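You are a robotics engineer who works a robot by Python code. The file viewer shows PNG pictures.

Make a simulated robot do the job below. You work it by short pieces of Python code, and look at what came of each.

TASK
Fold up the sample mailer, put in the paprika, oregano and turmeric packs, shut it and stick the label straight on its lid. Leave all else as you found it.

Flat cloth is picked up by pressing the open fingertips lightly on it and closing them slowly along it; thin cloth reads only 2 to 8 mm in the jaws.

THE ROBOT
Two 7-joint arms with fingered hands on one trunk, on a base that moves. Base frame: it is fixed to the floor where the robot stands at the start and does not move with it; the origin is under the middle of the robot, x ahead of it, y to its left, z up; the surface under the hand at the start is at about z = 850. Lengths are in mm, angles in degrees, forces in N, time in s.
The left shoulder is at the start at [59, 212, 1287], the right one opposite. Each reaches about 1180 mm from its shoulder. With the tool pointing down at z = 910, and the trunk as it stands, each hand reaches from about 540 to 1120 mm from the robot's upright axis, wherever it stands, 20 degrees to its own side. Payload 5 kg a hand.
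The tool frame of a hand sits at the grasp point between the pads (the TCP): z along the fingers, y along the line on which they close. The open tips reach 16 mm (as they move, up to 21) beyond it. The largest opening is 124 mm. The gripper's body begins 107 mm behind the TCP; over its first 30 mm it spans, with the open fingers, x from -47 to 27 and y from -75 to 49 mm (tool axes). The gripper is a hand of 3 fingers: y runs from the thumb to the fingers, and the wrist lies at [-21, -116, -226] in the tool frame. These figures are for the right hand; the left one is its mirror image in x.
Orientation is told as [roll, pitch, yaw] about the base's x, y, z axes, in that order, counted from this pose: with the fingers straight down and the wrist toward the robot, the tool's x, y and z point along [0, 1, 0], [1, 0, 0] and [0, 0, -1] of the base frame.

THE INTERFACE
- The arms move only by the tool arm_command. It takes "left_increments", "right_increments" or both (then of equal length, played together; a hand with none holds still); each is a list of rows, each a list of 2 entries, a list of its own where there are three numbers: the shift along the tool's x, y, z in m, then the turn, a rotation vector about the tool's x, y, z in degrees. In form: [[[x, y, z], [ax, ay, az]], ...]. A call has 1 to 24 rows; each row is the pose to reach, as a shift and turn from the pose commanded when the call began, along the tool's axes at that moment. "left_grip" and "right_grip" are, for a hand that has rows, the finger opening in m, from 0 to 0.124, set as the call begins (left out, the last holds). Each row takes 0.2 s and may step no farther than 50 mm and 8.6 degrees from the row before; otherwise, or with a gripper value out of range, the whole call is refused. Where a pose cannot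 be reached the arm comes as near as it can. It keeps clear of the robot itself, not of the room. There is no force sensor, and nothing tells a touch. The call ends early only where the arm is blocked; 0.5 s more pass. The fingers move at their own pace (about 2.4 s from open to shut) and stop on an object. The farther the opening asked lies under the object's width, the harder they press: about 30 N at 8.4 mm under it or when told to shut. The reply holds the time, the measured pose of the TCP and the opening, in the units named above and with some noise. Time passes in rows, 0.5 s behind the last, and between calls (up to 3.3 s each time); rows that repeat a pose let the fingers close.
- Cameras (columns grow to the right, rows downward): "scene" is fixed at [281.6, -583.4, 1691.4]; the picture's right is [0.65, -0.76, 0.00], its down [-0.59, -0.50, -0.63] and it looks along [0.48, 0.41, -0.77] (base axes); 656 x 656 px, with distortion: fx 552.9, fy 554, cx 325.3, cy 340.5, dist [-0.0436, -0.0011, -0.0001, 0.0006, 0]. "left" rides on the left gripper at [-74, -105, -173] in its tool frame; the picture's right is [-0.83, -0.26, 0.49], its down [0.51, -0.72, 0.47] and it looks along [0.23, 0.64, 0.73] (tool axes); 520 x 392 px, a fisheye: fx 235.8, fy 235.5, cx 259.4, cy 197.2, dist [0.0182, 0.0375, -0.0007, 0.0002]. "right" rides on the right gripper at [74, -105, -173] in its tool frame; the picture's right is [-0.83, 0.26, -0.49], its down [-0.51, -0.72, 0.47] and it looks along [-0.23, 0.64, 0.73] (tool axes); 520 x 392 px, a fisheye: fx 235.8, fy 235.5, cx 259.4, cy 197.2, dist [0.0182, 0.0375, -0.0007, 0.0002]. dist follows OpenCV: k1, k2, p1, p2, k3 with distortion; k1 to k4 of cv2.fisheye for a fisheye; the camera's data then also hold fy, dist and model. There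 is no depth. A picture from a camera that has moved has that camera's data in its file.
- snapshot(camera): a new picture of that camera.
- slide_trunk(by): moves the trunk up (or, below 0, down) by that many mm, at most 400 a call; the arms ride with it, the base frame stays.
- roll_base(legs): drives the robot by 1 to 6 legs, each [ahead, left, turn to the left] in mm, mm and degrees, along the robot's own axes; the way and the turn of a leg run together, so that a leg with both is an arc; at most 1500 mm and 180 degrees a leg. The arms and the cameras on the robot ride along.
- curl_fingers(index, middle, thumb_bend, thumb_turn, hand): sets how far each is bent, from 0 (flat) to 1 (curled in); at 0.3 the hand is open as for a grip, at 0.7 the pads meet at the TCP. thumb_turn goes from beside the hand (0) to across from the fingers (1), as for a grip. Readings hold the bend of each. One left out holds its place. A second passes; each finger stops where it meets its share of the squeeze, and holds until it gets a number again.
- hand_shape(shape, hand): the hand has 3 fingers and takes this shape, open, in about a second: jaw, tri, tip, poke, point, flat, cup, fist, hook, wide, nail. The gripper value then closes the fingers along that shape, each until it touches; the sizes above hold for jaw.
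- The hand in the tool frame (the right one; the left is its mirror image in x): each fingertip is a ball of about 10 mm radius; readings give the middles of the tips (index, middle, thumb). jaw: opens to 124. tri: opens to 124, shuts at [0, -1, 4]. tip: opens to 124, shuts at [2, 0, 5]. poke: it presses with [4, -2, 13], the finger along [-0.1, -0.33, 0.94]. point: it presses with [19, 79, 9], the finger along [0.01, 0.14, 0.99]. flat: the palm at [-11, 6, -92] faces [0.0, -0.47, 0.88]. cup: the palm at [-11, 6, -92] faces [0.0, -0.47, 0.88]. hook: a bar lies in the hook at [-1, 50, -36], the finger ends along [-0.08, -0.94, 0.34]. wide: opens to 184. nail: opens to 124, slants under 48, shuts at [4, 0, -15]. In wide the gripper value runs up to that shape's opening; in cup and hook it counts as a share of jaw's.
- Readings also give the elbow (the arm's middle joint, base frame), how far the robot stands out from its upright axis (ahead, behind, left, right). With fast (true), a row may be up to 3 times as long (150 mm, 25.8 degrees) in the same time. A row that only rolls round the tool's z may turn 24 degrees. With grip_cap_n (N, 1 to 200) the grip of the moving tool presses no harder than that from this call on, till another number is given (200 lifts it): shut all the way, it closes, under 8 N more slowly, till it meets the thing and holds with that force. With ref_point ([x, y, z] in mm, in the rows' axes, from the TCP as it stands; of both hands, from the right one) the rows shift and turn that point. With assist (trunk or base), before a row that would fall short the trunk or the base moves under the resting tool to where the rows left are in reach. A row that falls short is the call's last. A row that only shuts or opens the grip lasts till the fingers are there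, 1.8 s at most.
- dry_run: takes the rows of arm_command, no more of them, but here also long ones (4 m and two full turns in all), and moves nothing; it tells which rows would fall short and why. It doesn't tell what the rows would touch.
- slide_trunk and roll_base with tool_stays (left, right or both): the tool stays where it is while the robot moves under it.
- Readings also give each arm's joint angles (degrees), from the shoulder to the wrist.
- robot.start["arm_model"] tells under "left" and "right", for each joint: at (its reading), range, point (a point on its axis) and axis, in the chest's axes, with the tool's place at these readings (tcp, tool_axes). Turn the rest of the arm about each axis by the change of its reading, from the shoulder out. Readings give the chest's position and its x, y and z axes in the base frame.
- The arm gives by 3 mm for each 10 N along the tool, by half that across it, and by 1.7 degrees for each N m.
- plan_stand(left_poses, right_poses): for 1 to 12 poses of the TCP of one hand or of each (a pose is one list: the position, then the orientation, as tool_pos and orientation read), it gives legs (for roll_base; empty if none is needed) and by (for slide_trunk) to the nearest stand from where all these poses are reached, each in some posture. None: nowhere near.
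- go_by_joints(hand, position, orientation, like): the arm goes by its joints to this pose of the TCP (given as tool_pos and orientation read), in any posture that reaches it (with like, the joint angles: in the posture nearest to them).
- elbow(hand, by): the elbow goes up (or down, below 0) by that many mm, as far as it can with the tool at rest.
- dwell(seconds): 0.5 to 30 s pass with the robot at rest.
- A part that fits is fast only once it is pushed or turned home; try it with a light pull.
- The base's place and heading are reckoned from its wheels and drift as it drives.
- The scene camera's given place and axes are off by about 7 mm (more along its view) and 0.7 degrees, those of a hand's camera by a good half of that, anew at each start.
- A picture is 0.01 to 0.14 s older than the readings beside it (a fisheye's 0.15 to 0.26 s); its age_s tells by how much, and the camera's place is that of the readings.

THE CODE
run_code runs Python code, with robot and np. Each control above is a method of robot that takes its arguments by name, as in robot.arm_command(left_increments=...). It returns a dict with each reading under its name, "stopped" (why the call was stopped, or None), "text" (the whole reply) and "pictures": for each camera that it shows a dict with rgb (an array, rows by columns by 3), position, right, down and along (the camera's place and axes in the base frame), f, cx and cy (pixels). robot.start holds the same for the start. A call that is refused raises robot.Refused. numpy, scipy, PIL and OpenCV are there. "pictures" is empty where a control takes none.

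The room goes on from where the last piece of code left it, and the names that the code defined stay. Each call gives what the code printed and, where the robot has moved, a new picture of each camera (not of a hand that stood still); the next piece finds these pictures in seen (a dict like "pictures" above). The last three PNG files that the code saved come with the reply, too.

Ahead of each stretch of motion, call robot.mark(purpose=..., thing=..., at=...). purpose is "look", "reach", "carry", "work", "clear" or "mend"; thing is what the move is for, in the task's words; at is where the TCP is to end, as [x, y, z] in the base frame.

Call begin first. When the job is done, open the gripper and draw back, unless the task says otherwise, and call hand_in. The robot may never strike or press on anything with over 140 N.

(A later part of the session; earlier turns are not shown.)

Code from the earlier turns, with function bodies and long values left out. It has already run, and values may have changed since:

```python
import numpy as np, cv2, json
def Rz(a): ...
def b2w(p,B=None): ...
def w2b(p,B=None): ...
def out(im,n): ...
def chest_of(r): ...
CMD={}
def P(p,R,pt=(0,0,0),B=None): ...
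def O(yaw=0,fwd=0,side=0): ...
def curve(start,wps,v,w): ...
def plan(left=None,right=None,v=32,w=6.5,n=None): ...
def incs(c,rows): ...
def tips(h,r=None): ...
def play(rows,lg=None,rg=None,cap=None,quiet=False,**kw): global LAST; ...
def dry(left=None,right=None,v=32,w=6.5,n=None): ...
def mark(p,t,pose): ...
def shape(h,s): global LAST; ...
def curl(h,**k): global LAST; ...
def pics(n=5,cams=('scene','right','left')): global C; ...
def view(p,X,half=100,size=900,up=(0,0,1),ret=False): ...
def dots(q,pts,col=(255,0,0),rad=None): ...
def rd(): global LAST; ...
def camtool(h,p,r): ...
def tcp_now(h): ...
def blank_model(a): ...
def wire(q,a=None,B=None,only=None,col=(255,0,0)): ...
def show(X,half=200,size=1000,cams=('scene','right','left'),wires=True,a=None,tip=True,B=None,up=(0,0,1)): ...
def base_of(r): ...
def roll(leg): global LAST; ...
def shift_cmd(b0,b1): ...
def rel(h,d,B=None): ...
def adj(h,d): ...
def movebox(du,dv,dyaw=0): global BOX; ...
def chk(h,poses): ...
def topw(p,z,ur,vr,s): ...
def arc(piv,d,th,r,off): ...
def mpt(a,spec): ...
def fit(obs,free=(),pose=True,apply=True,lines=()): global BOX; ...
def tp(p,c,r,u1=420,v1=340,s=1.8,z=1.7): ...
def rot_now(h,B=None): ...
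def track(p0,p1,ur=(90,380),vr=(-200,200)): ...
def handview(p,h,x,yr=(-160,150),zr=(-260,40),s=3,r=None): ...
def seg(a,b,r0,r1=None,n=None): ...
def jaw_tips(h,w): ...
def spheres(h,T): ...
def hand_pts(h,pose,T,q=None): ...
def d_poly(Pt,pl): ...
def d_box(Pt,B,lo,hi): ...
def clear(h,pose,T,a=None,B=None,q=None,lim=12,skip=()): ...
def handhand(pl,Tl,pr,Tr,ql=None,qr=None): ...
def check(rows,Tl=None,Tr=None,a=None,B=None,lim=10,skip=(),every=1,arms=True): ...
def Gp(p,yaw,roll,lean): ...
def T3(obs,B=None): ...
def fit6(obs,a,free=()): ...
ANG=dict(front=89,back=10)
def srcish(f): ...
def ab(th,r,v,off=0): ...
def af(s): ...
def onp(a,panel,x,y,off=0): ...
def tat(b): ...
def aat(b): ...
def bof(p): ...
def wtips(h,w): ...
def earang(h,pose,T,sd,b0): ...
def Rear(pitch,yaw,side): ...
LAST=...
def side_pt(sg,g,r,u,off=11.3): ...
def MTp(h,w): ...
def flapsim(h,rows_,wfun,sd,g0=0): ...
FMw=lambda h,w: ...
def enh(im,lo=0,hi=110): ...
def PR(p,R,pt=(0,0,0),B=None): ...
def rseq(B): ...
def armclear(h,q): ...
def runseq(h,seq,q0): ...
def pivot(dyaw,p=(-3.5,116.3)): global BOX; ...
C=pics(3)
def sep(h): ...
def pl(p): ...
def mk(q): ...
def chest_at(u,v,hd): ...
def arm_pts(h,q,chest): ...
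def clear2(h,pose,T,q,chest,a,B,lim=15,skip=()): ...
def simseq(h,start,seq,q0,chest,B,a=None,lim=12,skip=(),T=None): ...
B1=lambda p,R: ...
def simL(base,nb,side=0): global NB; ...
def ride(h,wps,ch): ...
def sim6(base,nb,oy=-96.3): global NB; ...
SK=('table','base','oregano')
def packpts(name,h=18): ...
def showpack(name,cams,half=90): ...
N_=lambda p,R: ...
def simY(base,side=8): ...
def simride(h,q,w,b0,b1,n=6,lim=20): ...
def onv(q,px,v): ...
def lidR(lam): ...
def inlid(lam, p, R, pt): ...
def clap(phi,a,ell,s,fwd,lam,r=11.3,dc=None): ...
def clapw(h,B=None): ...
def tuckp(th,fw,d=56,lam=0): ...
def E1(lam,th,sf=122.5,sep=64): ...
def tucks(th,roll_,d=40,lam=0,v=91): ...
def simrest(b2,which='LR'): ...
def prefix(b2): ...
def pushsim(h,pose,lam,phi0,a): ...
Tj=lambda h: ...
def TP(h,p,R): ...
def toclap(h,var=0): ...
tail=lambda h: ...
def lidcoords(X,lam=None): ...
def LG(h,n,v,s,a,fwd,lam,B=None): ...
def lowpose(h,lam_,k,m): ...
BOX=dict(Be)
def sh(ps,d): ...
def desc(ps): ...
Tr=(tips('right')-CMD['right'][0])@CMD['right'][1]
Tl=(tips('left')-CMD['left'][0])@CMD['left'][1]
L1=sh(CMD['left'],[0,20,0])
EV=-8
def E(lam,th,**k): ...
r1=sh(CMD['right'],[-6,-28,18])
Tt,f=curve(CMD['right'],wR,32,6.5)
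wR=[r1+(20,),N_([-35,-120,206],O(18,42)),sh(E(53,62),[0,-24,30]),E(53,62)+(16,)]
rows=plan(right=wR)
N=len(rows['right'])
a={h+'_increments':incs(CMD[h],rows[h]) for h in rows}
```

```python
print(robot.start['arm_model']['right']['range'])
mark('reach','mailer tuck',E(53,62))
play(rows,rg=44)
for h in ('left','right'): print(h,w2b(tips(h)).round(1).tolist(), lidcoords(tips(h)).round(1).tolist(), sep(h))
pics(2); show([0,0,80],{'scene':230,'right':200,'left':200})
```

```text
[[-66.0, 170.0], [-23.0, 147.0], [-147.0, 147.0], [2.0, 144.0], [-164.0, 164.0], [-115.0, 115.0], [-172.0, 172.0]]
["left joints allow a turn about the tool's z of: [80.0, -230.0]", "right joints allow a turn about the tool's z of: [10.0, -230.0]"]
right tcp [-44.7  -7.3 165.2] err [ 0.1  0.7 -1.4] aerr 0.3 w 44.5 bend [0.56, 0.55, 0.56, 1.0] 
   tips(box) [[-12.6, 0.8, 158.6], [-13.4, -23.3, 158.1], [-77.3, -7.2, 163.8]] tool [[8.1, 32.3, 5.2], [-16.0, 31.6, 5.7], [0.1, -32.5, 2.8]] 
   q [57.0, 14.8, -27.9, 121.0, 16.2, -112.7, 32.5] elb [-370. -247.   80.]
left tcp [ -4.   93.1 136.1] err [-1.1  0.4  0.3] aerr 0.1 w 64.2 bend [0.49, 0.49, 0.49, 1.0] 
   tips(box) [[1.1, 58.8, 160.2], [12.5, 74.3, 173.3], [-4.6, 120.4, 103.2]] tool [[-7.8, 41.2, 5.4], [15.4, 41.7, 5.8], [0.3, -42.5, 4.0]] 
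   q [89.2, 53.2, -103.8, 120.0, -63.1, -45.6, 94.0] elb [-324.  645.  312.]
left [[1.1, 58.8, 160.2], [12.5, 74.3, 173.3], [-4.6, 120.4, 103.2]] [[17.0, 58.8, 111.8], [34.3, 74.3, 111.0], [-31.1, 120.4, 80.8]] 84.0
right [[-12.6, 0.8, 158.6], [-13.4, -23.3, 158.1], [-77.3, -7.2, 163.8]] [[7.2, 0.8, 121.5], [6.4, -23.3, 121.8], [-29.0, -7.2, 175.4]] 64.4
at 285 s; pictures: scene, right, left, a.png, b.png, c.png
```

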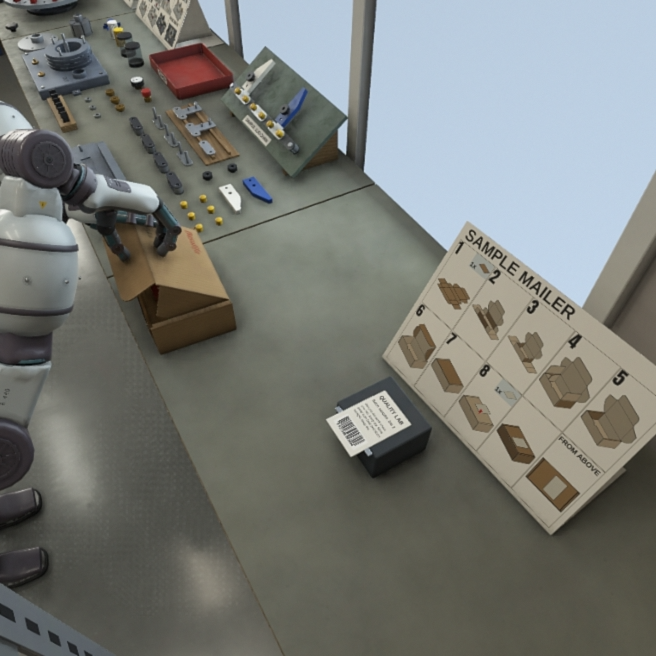

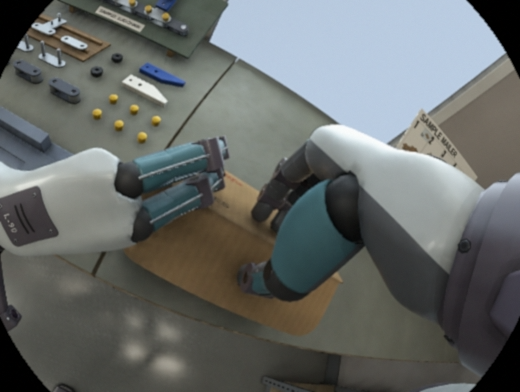

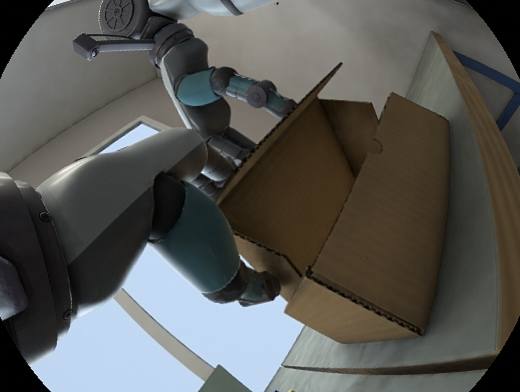

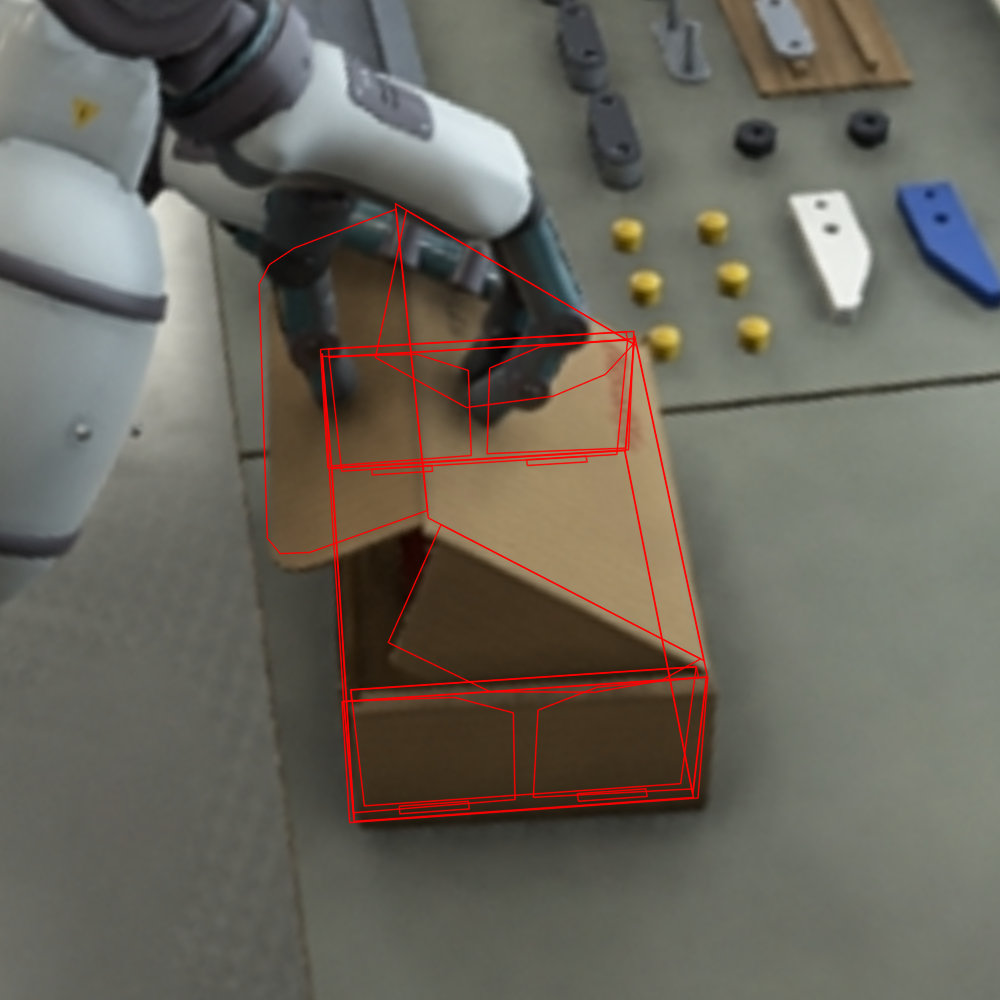

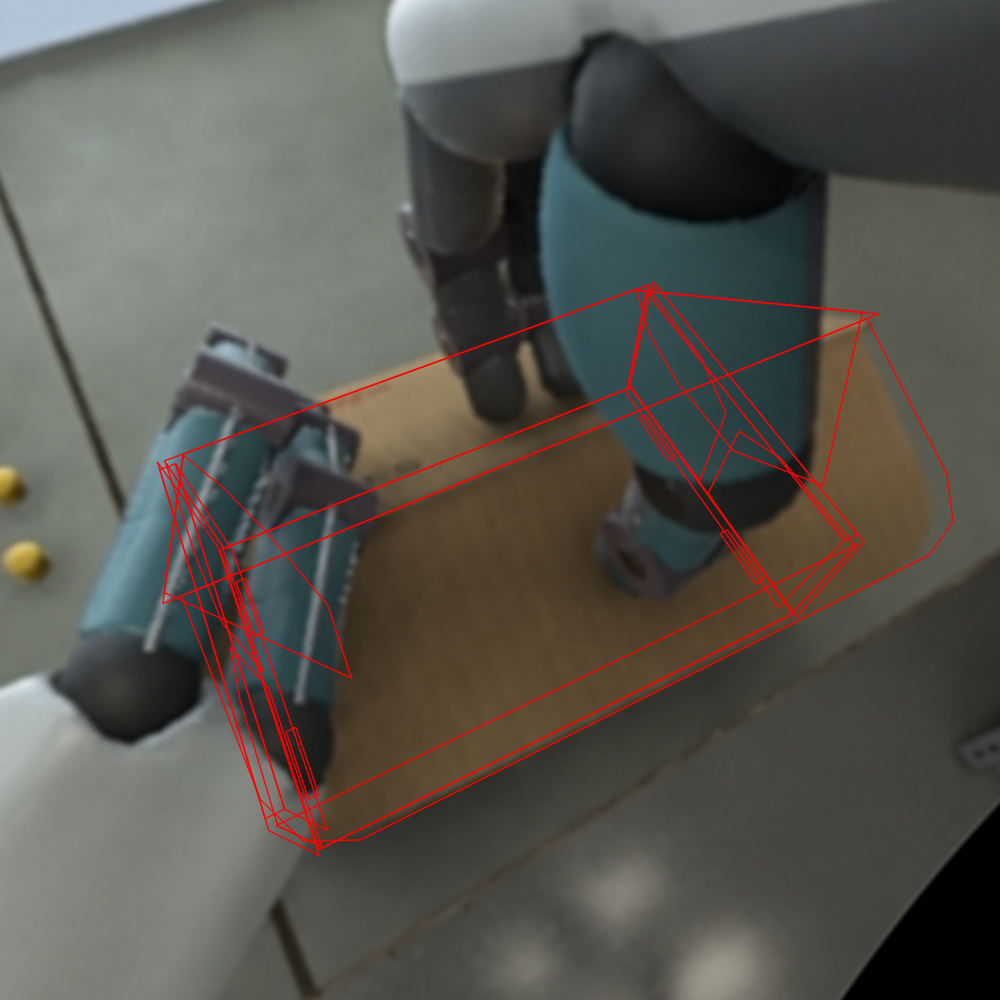

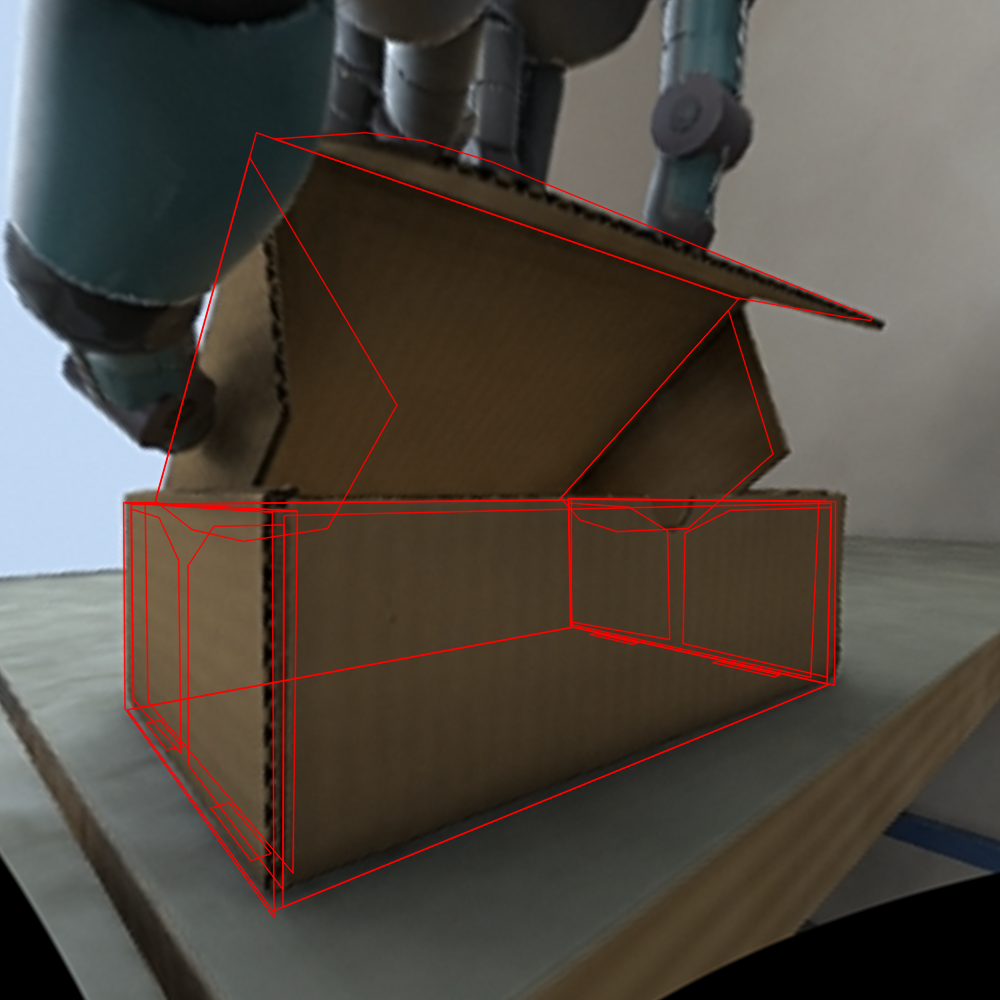

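```python
ANG.update(lid=54.5,dL=90,dR=90,tuck=63)
Lb=N_([93.5,-2,45],O(-84.5,10))
Tl=jaw_tips('left',64)
print(w2b(Tl@Lb[1].T+Lb[0]).round(1), clear('left',Lb,Tl,lim=15))
Lb=N_([93.5,-2,45],O(-95.5,10)); print(w2b(Tl@Lb[1].T+Lb[0]).round(1), clear('left',Lb,Tl,lim=15))
wL=[sh(CMD['left'],[8,22,16])+(22,),N_([75,105,165],O(-58,36)),sh(Lb,[14,22,55]),Lb+(20,)]
q=simseq('left',CMD['left'],[('toBack',wL,64)],LAST['left_joint angles'],chest_of(LAST),BOX,skip=SK,lim=14)
Tt,f=curve(CMD['left'],wL,32,6.5); print(Tt)
for s in np.linspace(0,1,13): print(round(s,2),desc(f(s))[0],handhand(f(s),Tl,CMD['right'],jaw_tips('right',44)),clear('left',f(s),Tl,skip=SK,lim=10)[:3])
```

```text
[[ 89.1 -44.9  47.4]
 [113.  -42.6  47.4]
 [ 89.6  38.5  33.8]] [(-3, 'thumb', 'back'), (-3, 'thumb', 'lid'), (-2, 'index', 'back'), (-2, 'index', 'lid'), (0, 'index_tip', 'back'), (1, 'thumb_tip', 'back')]
[[ 81.  -43.2  47.4]
 [104.9 -45.5  47.4]
 [ 97.4  38.5  33.8]] [(-11, 'index', 'back'), (-10, 'index', 'lid'), (-8, 'index_tip', 'back'), (6, 'thumb', 'back'), (6, 'thumb', 'lid'), (9, 'thumb_tip', 'back'), (14, 'middle', 'back'), (14, 'middle', 'lid')]
toBack ik 0 [107, 24, -106, 69, -40, 46, 106] elb [-79, 557, 390] [((-11, np.float64(1.0)), 'index', 'back'), ((-10, np.float64(1.0)), 'index', 'lid'), ((-8, np.float64(1.0)), 'index_tip', 'back'), ((4, np.float64(0.95)), 'index_tip', 'lid'), ((6, np.float64(1.0)), 'thumb', 'back'), ((6, np.float64(1.0)), 'thumb', 'lid')]
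18.136843276895366
0.0 [-3.0, 93.0, 136.0] (32, 'index', 'index') [(-1, 'thumb_tip', 'dL'), (1, 'thumb', 'dL'), (6, 'index', 'lid')]
0.08 [7.0, 116.0, 153.0] (52, 'index', 'index') []
0.17 [25.0, 120.0, 158.0] (58, 'index', 'index') []
0.25 [44.0, 120.0, 162.0] (65, 'index', 'index') []
0.33 [61.0, 116.0, 164.0] (74, 'index', 'index') []
0.42 [73.0, 109.0, 165.0] (79, 'index', 'index') []
0.5 [79.0, 96.0, 163.0] (73, 'index', 'index') []
0.58 [87.0, 77.0, 154.0] (64, 'index', 'index') []
0.67 [95.0, 55.0, 138.0] (58, 'index', 'index') []
0.75 [103.0, 34.0, 119.0] (58, 'index', 'index') []
0.83 [108.0, 20.0, 100.0] (56, 'palm', 'index') []
0.92 [104.0, 9.0, 75.0] (54, 'palm', 'index') [(2, 'index_tip', 'back'), (2, 'index_tip', 'lid'), (3, 'index', 'back')]
1.0 [93.0, -2.0, 45.0] (52, 'palm', 'index') [(-11, 'index', 'back'), (-10, 'index', 'lid'), (-8, 'index_tip', 'back')]
at 285 s; pictures: none, as the robot has not moved
```

```python
Lb=N_([95.5,-2,56],O(-84.5,10,-10))
print(w2b(Tl@Lb[1].T+Lb[0]).round(1), clear('left',Lb,Tl,lim=15))
wL=[sh(CMD['left'],[8,22,16])+(22,),N_([75,105,165],O(-58,36,-3)),sh(Lb,[20,18,48]),sh(Lb,[8,2,8]),Lb+(10,)]
q=simseq('left',CMD['left'],[('toBack',wL,64)],LAST['left_joint angles'],chest_of(LAST),BOX,skip=SK,lim=14)
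dry(left=wL)
```

```text
[[ 91.6 -44.8  59.8]
 [115.2 -42.5  55.6]
 [ 89.7  38.3  44.9]] [(1, 'thumb', 'back'), (1, 'thumb_tip', 'back'), (3, 'index_tip', 'back'), (3, 'thumb', 'lid'), (4, 'index', 'back'), (4, 'index', 'lid'), (12, 'index_tip', 'lid')]
toBack ik 0 [108, 24, -108, 67, -37, 45, 119] elb [-78, 556, 396] [((1, np.float64(1.0)), 'thumb', 'back'), ((1, np.float64(1.0)), 'thumb_tip', 'back'), ((3, np.float64(1.0)), 'index_tip', 'back'), ((3, np.float64(1.0)), 'thumb', 'lid'), ((4, np.float64(1.0)), 'index', 'back'), ((4, np.float64(1.0)), 'index', 'lid')]
18 rows: every row is in reach
left fingertips at the last pose, as now bent (base frame): [[756.0, 76.0, 910.0], [779.0, 67.0, 906.0], [787.0, 153.0, 895.0]]
at 285 s; pictures: scene
```

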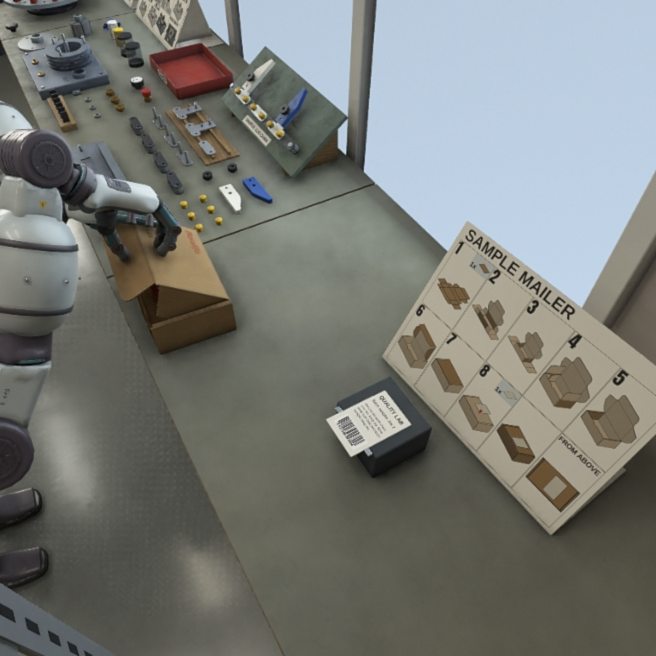

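```python
Lb=N_([95.5,-2,56],O(-85.5,10,-10))
wL=[sh(CMD['left'],[8,22,16])+(22,),N_([75,105,165],O(-58,36,-3)),sh(Lb,[20,18,48]),sh(Lb,[8,2,8]),Lb+(10,)]
mark('reach','mailer back wall',Lb)
play(plan(left=wL))
pics(2); show([0,0,80],{'scene':230,'right':200,'left':200})
```

```text
["left joints allow a turn about the tool's z of: [70.0, -40.0]"]
left tcp [94.  -0.7 55.7] err [-1.5  1.3 -0.3] aerr 0.3 w 64.2 bend [0.49, 0.49, 0.49, 1.0] 
   tips(box) [[90.0, -42.7, 58.7], [112.8, -41.4, 54.5], [89.0, 40.2, 44.6]] tool [[-7.8, 41.2, 5.4], [15.4, 41.7, 5.8], [0.3, -42.5, 4.0]] 
   q [107.4, 24.0, -107.1, 67.5, -37.6, 46.3, 118.4] elb [-177.  439.  395.]
at 289 s; pictures: scene, left, a.png, b.png, c.png
```

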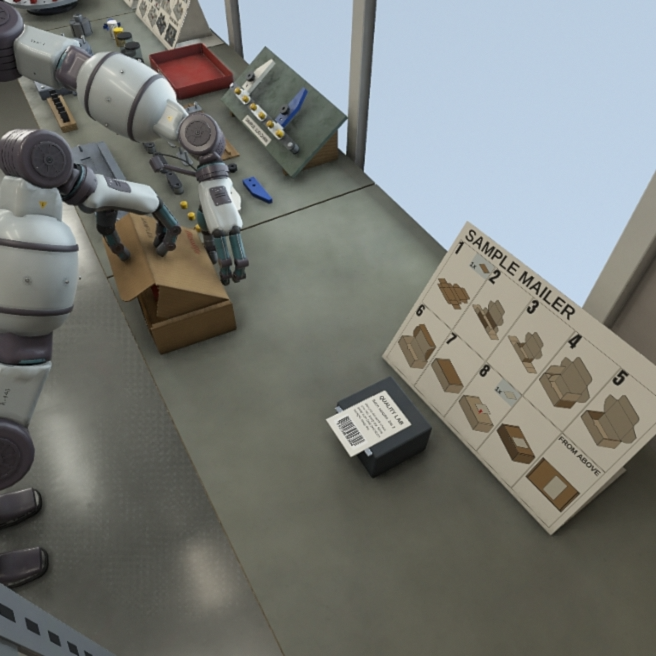

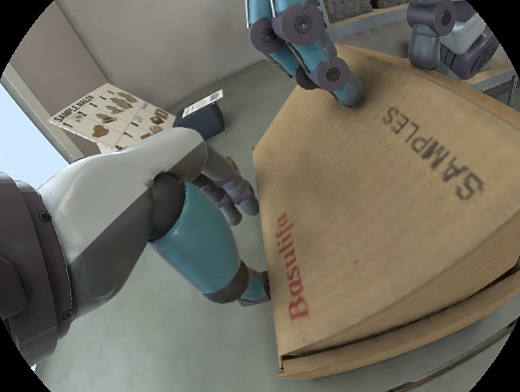

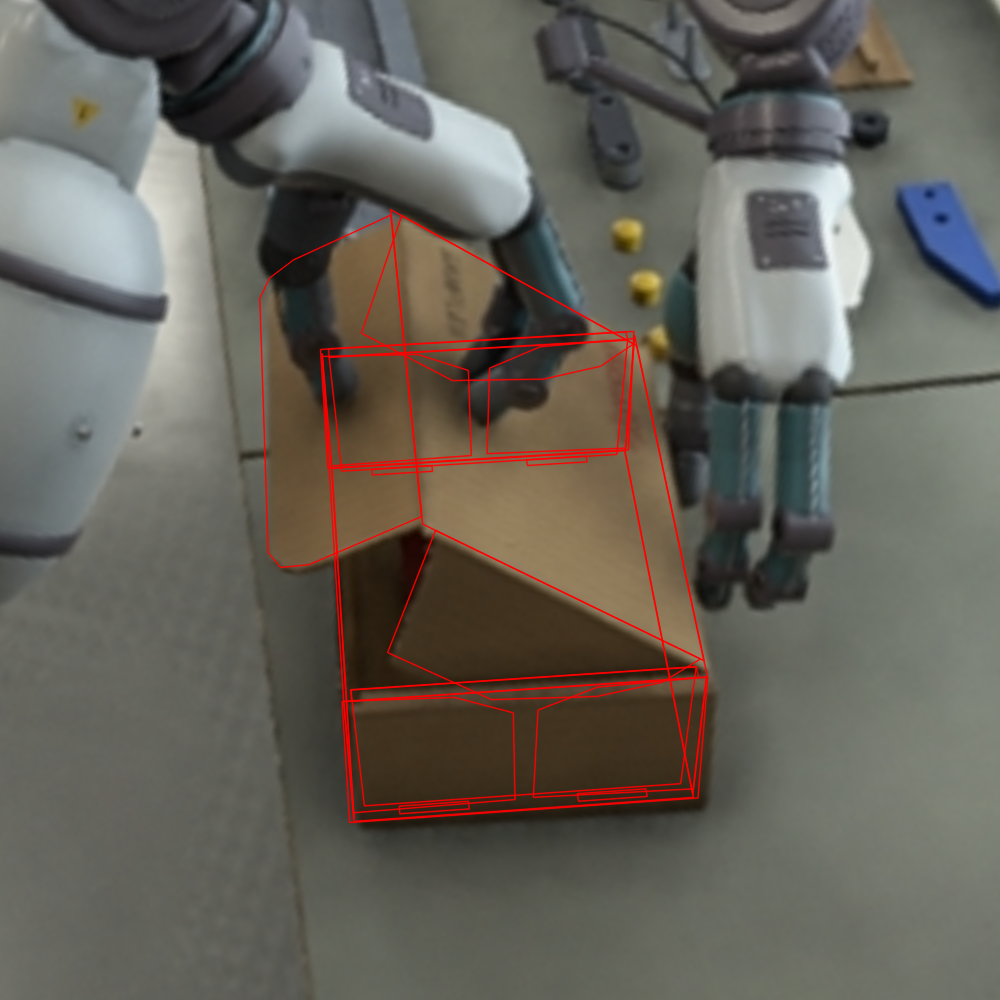

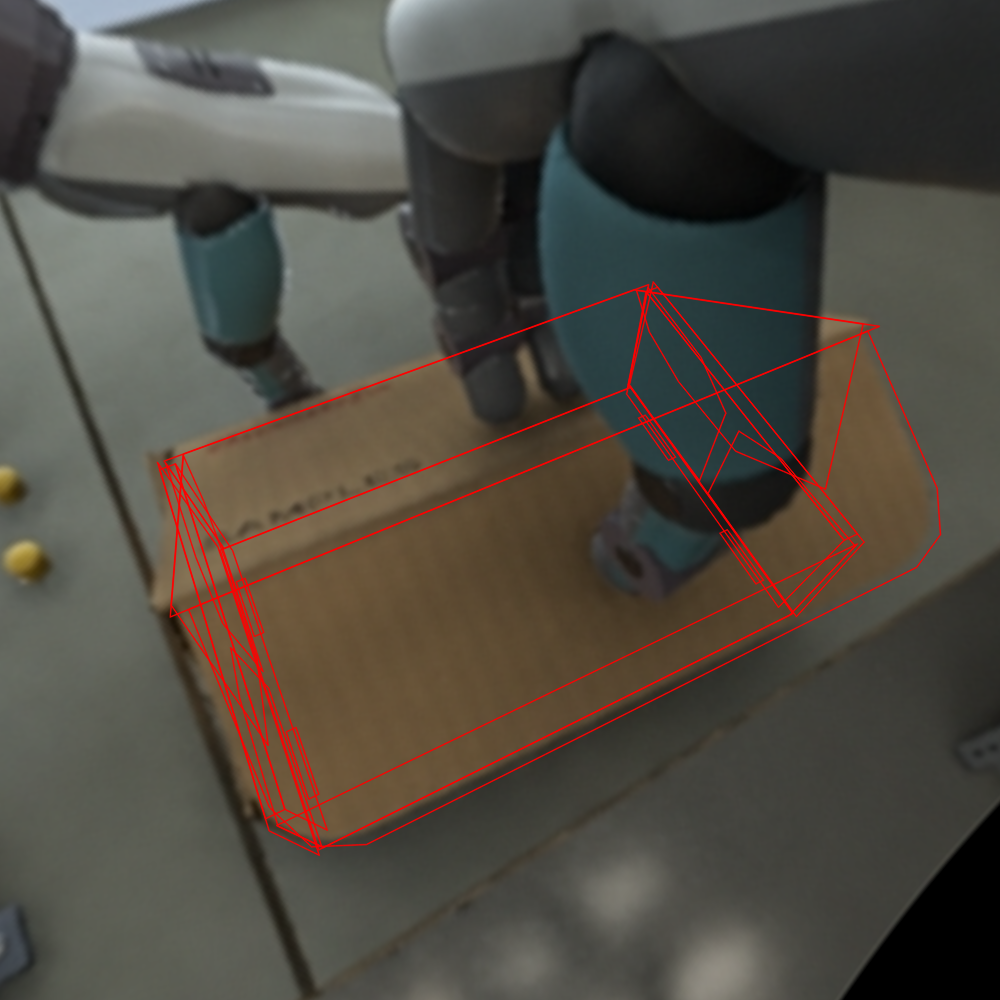

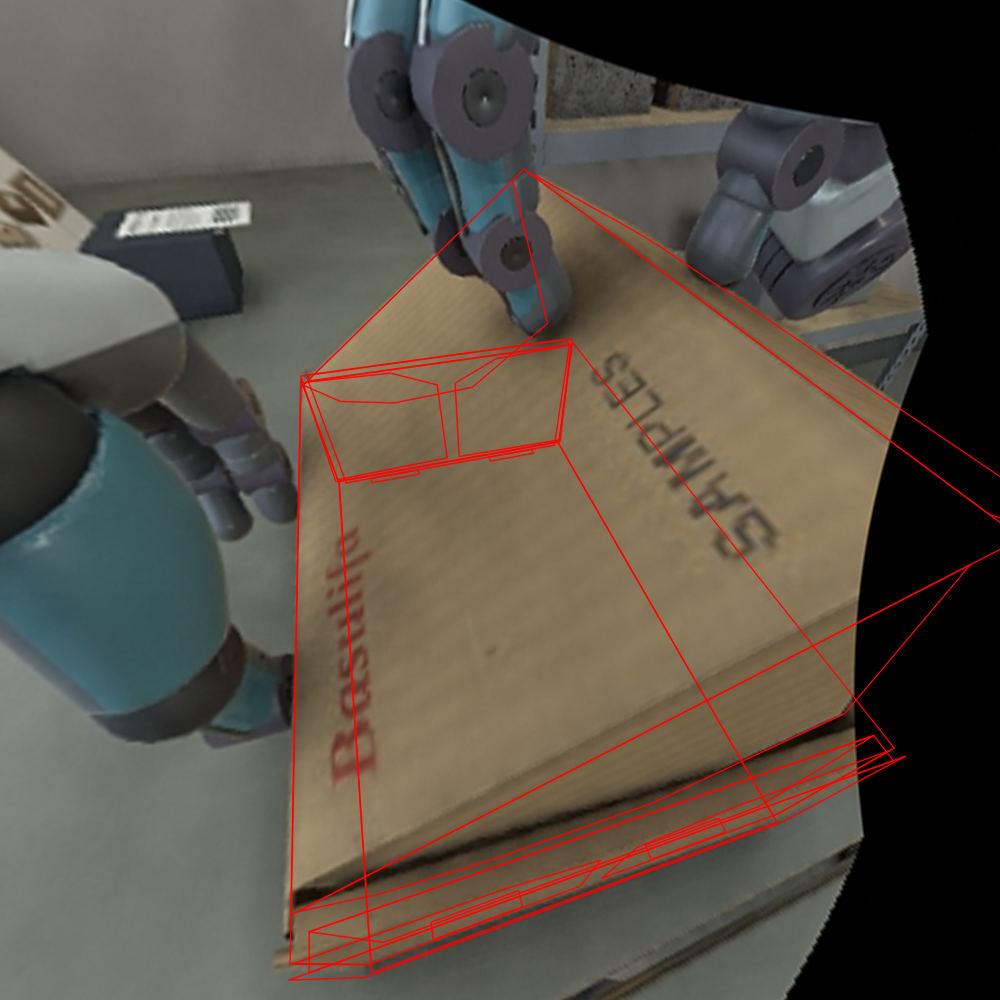

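```python
wR=[E(54,78),E(55,95),E(57,109)]
print(clear('right',E(57,109),jaw_tips('right',44),dict(ANG,lid=58.5,tuck=109),lim=10))
mark('work','mailer tuck',wR[-1])
play(plan(right=wR,v=20,w=5.5))
ANG.update(lid=58.5,tuck=109)
print(lidcoords(tips('right')).round(1))
pics(2); show([-40,0,90],{'scene':180,'right':160,'left':200})
```

```text
[(-1, 'index_tip', 'lid'), (-1, 'middle_tip', 'lid'), (0, 'thumb_tip', 'tuck'), (7, 'thumb', 'tuck'), (8, 'index', 'lid'), (8, 'middle', 'lid')]
["right joints allow a turn about the tool's z of: [110.0, -310.0]"]
right tcp [-48.5  -6.9 139.1] err [-1.3  1.1  0.8] aerr 0.4 w 45.3 bend [0.56, 0.56, 0.54, 1.0] 
   tips(box) [[-19.4, 1.4, 154.1], [-20.2, -23.1, 153.7], [-73.6, -8.2, 116.4]] tool [[8.1, 32.3, 5.2], [-16.3, 31.3, 5.1], [-1.2, -33.7, 3.3]] 
   q [36.9, 25.0, -35.6, 132.7, -17.1, -71.4, 42.9] elb [-526. -315.   22.]
[[ 11.3   1.4 123.5]
 [ 10.5 -23.1 124. ]
 [-49.8  -8.2 148.4]]
at 291 s; pictures: scene, right, a.png, b.png, c.png
```

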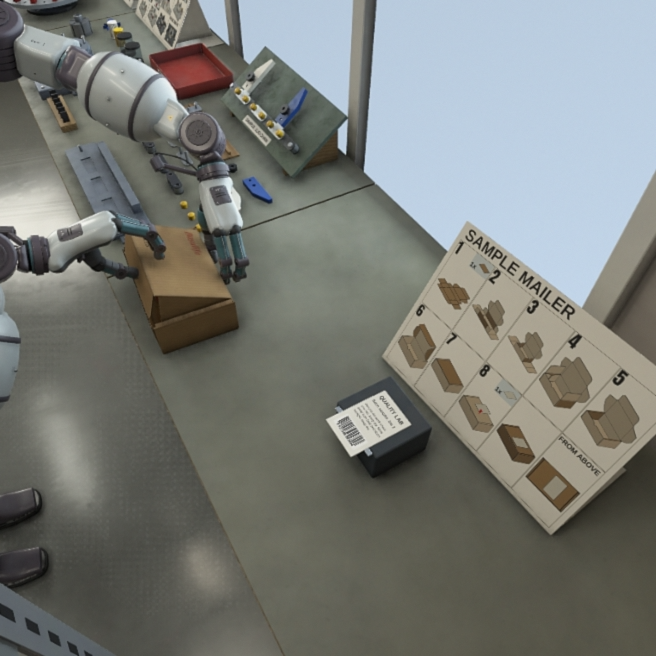

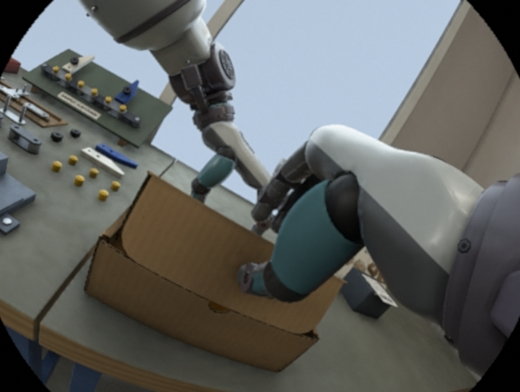

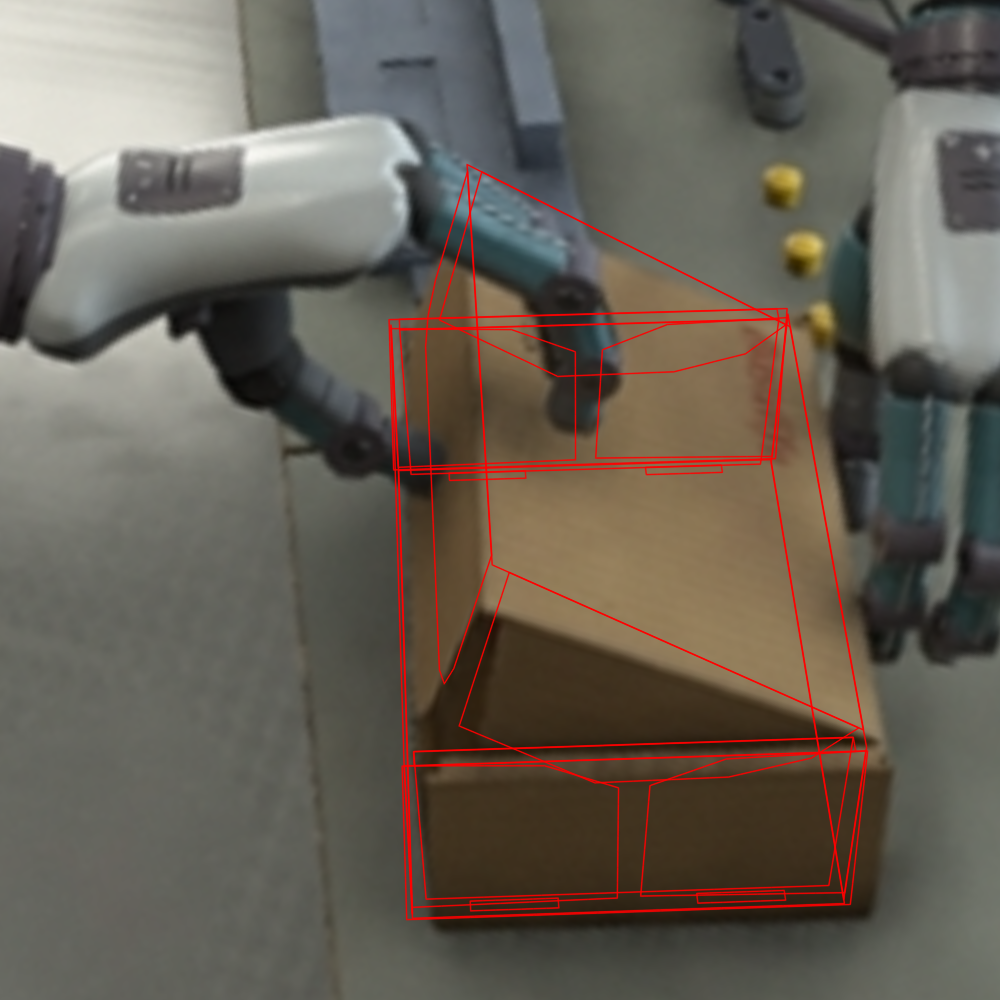

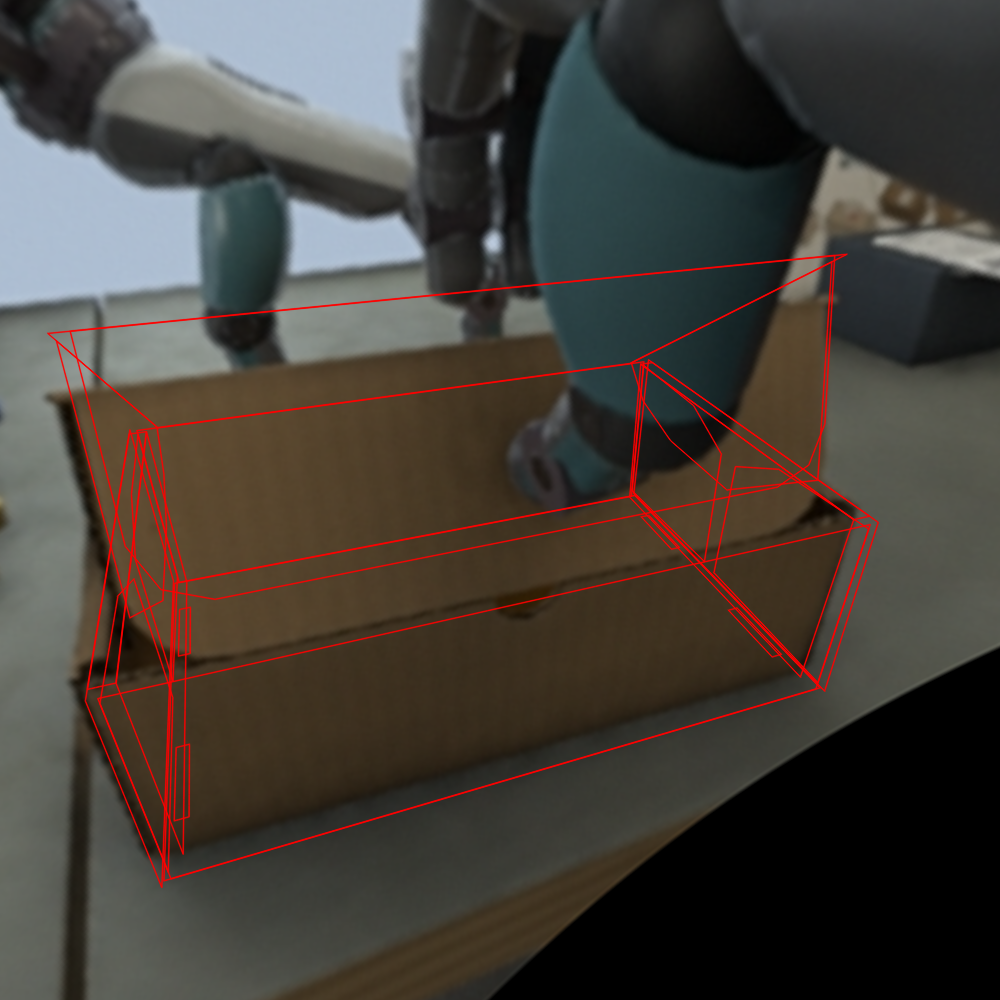

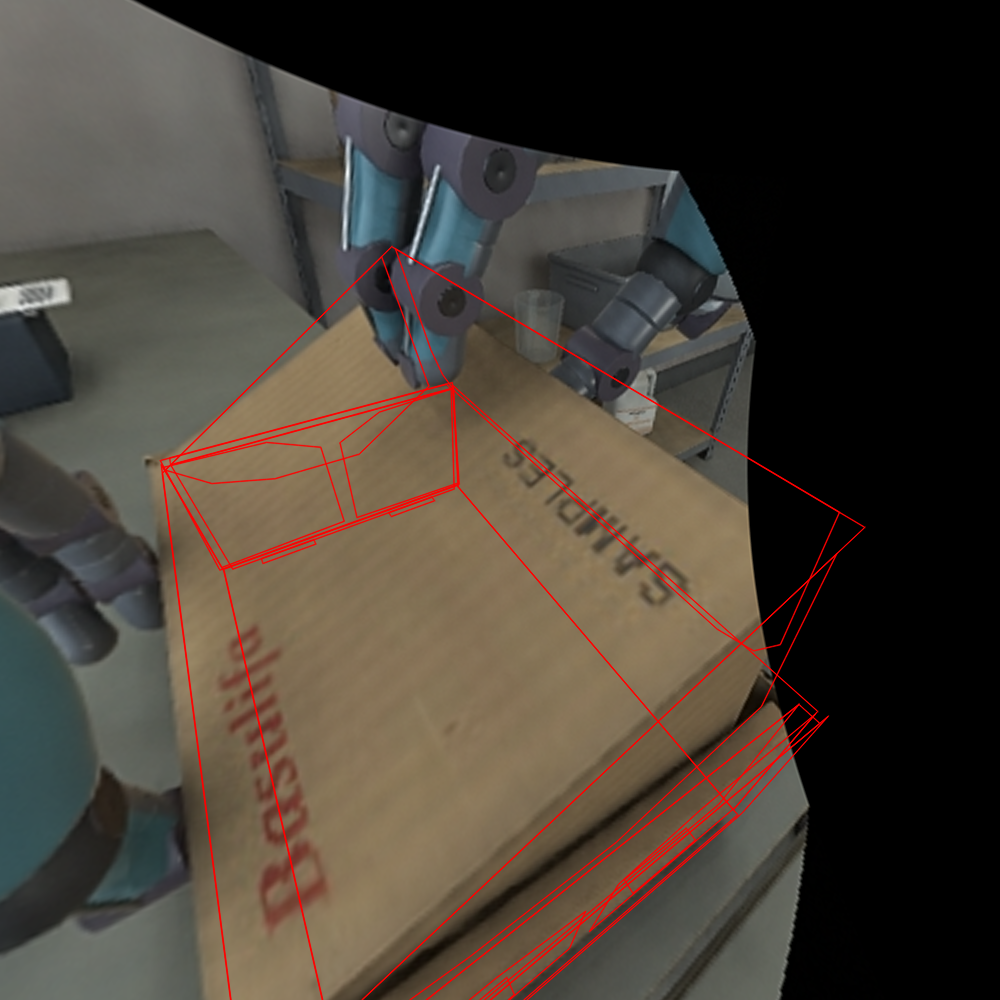

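```python
pics(4)
a=view(C['scene'],b2w([-72,-80,85]),70,1000); out(enh(a['rgb'],0,170),'a.png')
b=view(C['right'],b2w([-74,70,80]),70,1000); out(enh(b['rgb'],0,140),'b.png')
c=view(C['right'],b2w([-74,-60,80]),70,1000); out(enh(c['rgb'],0,140),'c.png')
```

```text
at 291 s; pictures: a.png, b.png, c.png
```

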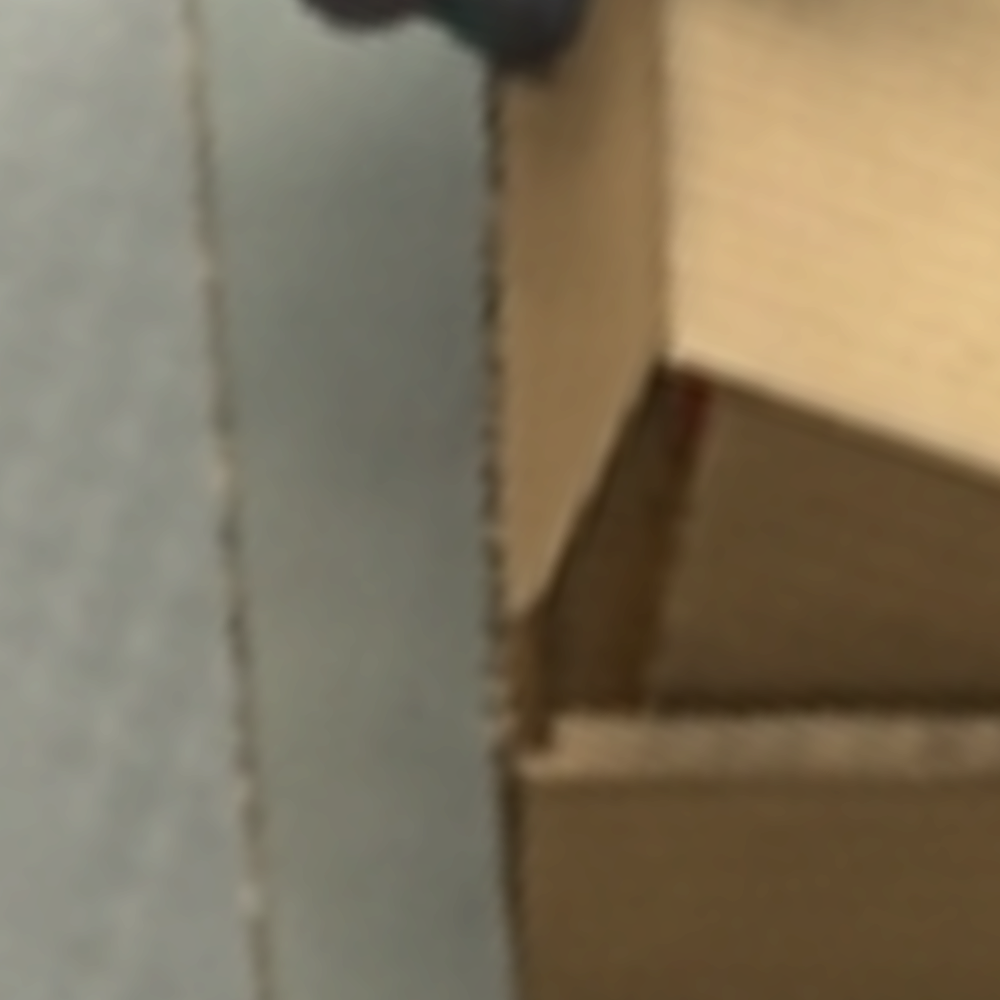

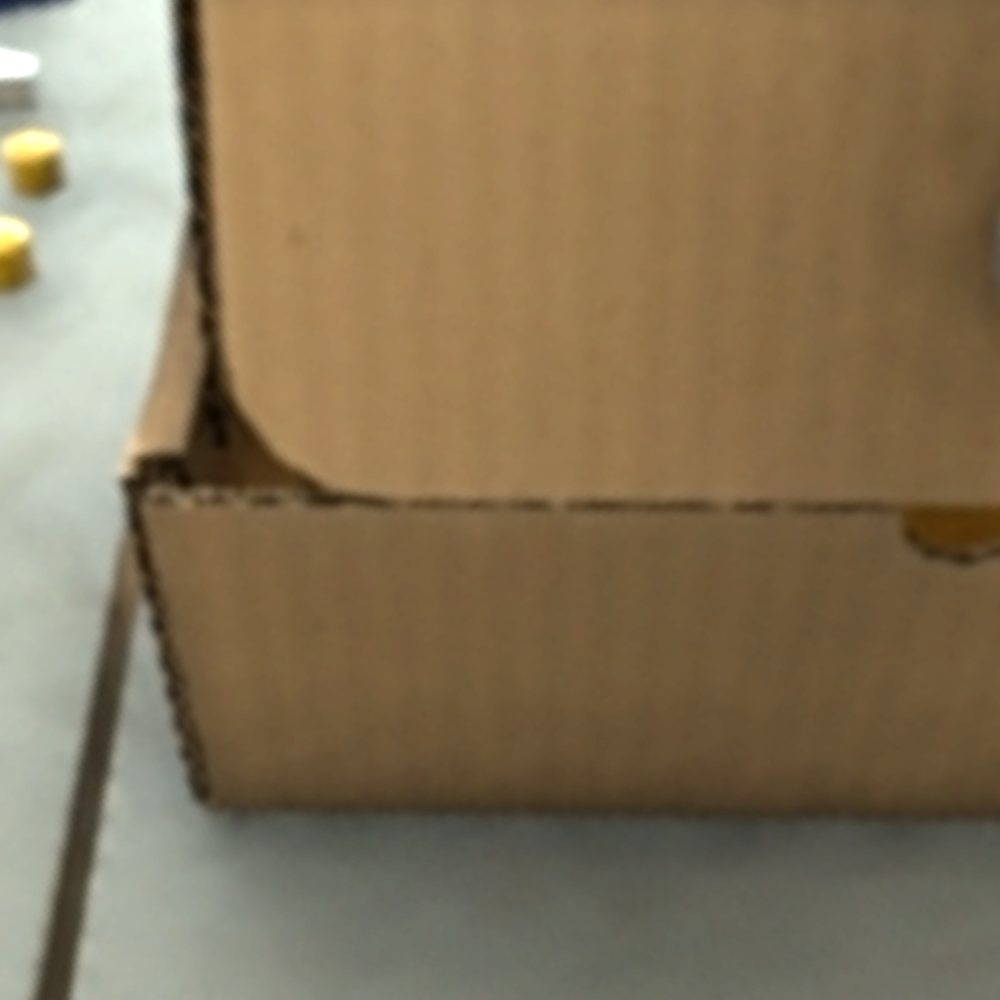

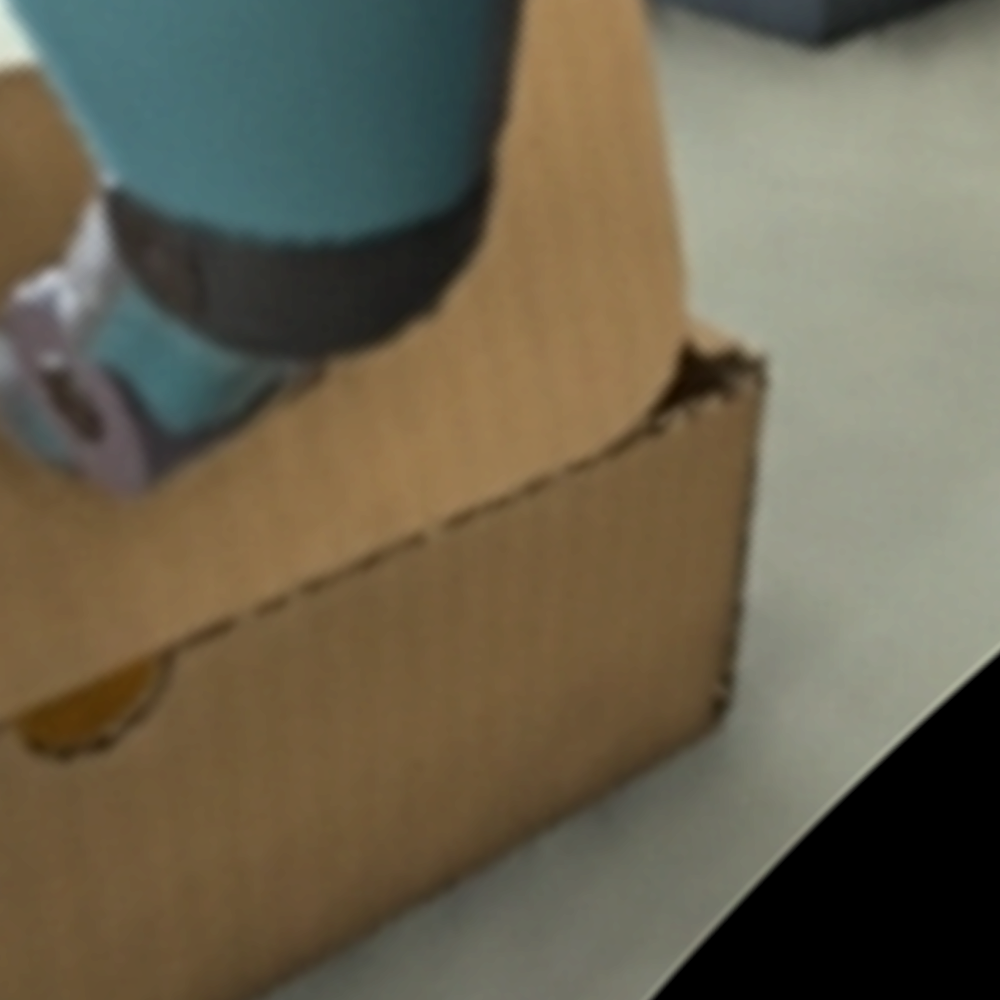

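```python
movebox(2.5,0,0)
TH=lambda w:np.array([0,-(w/2+10.5),2.8]); FG=lambda w:np.array([-4,w/2+10,5.4])
c=CMD['right']; Rb=Rz(-BOX['yaw'])@c[1]; p0=np.degrees(np.arctan2(Rb[2,1],Rb[0,1])); t0=w2b(c[0]+c[1]@TH(32)); print(p0,t0)
wR=[P([-71.3,t0[1],110],O(0,p0-1),TH(32)),P([-74.5,t0[1],95],O(0,p0-3),TH(32))]
for w_ in wR: print(w2b(w_[0]+w_[1]@FG(32)).round(1), lidcoords(w_[0]+w_[1]@FG(32),66).round(1), lidcoords(w_[0]+w_[1]@FG(32),71).round(1))
rows=plan(right=wR,v=6); rows['right']=[c]+rows['right']
mark('work','mailer tuck',wR[-1])
play(rows,rg=32)
ANG.update(lid=72,tuck=108)
pics(2); show([-40,0,90],{'scene':180,'right':160,'left':200},wires=False)
```

```text
36.78666229141026 [-69.25110673  -8.         120.22519978]
[-27.2 -12.  138.6] [ 13.2 -12.  121. ] [ 23.7 -12.  119.4]
[-29.4 -12.  122. ] [ -2.8 -12.  116.4] [  7.3 -12.  116.2]
["right joints allow a turn about the tool's z of: [110.0, -310.0]"]
right tcp [-54.4  -7.8 111.1] err [-0.3  0.2 -1. ] aerr 0.4 w 37.0 bend [0.6, 0.6, 0.57, 1.0] 
   tips(box) [[-30.8, 0.1, 121.5], [-30.1, -24.0, 122.5], [-77.0, -8.8, 92.4]] tool [[7.7, 25.4, 4.5], [-16.4, 26.4, 4.0], [-0.8, -29.2, 2.9]] 
   q [35.6, 25.1, -35.7, 131.4, -16.1, -71.0, 42.8] elb [-537. -314.   20.]
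at 297 s; pictures: scene, right, a.png, b.png, c.png
```

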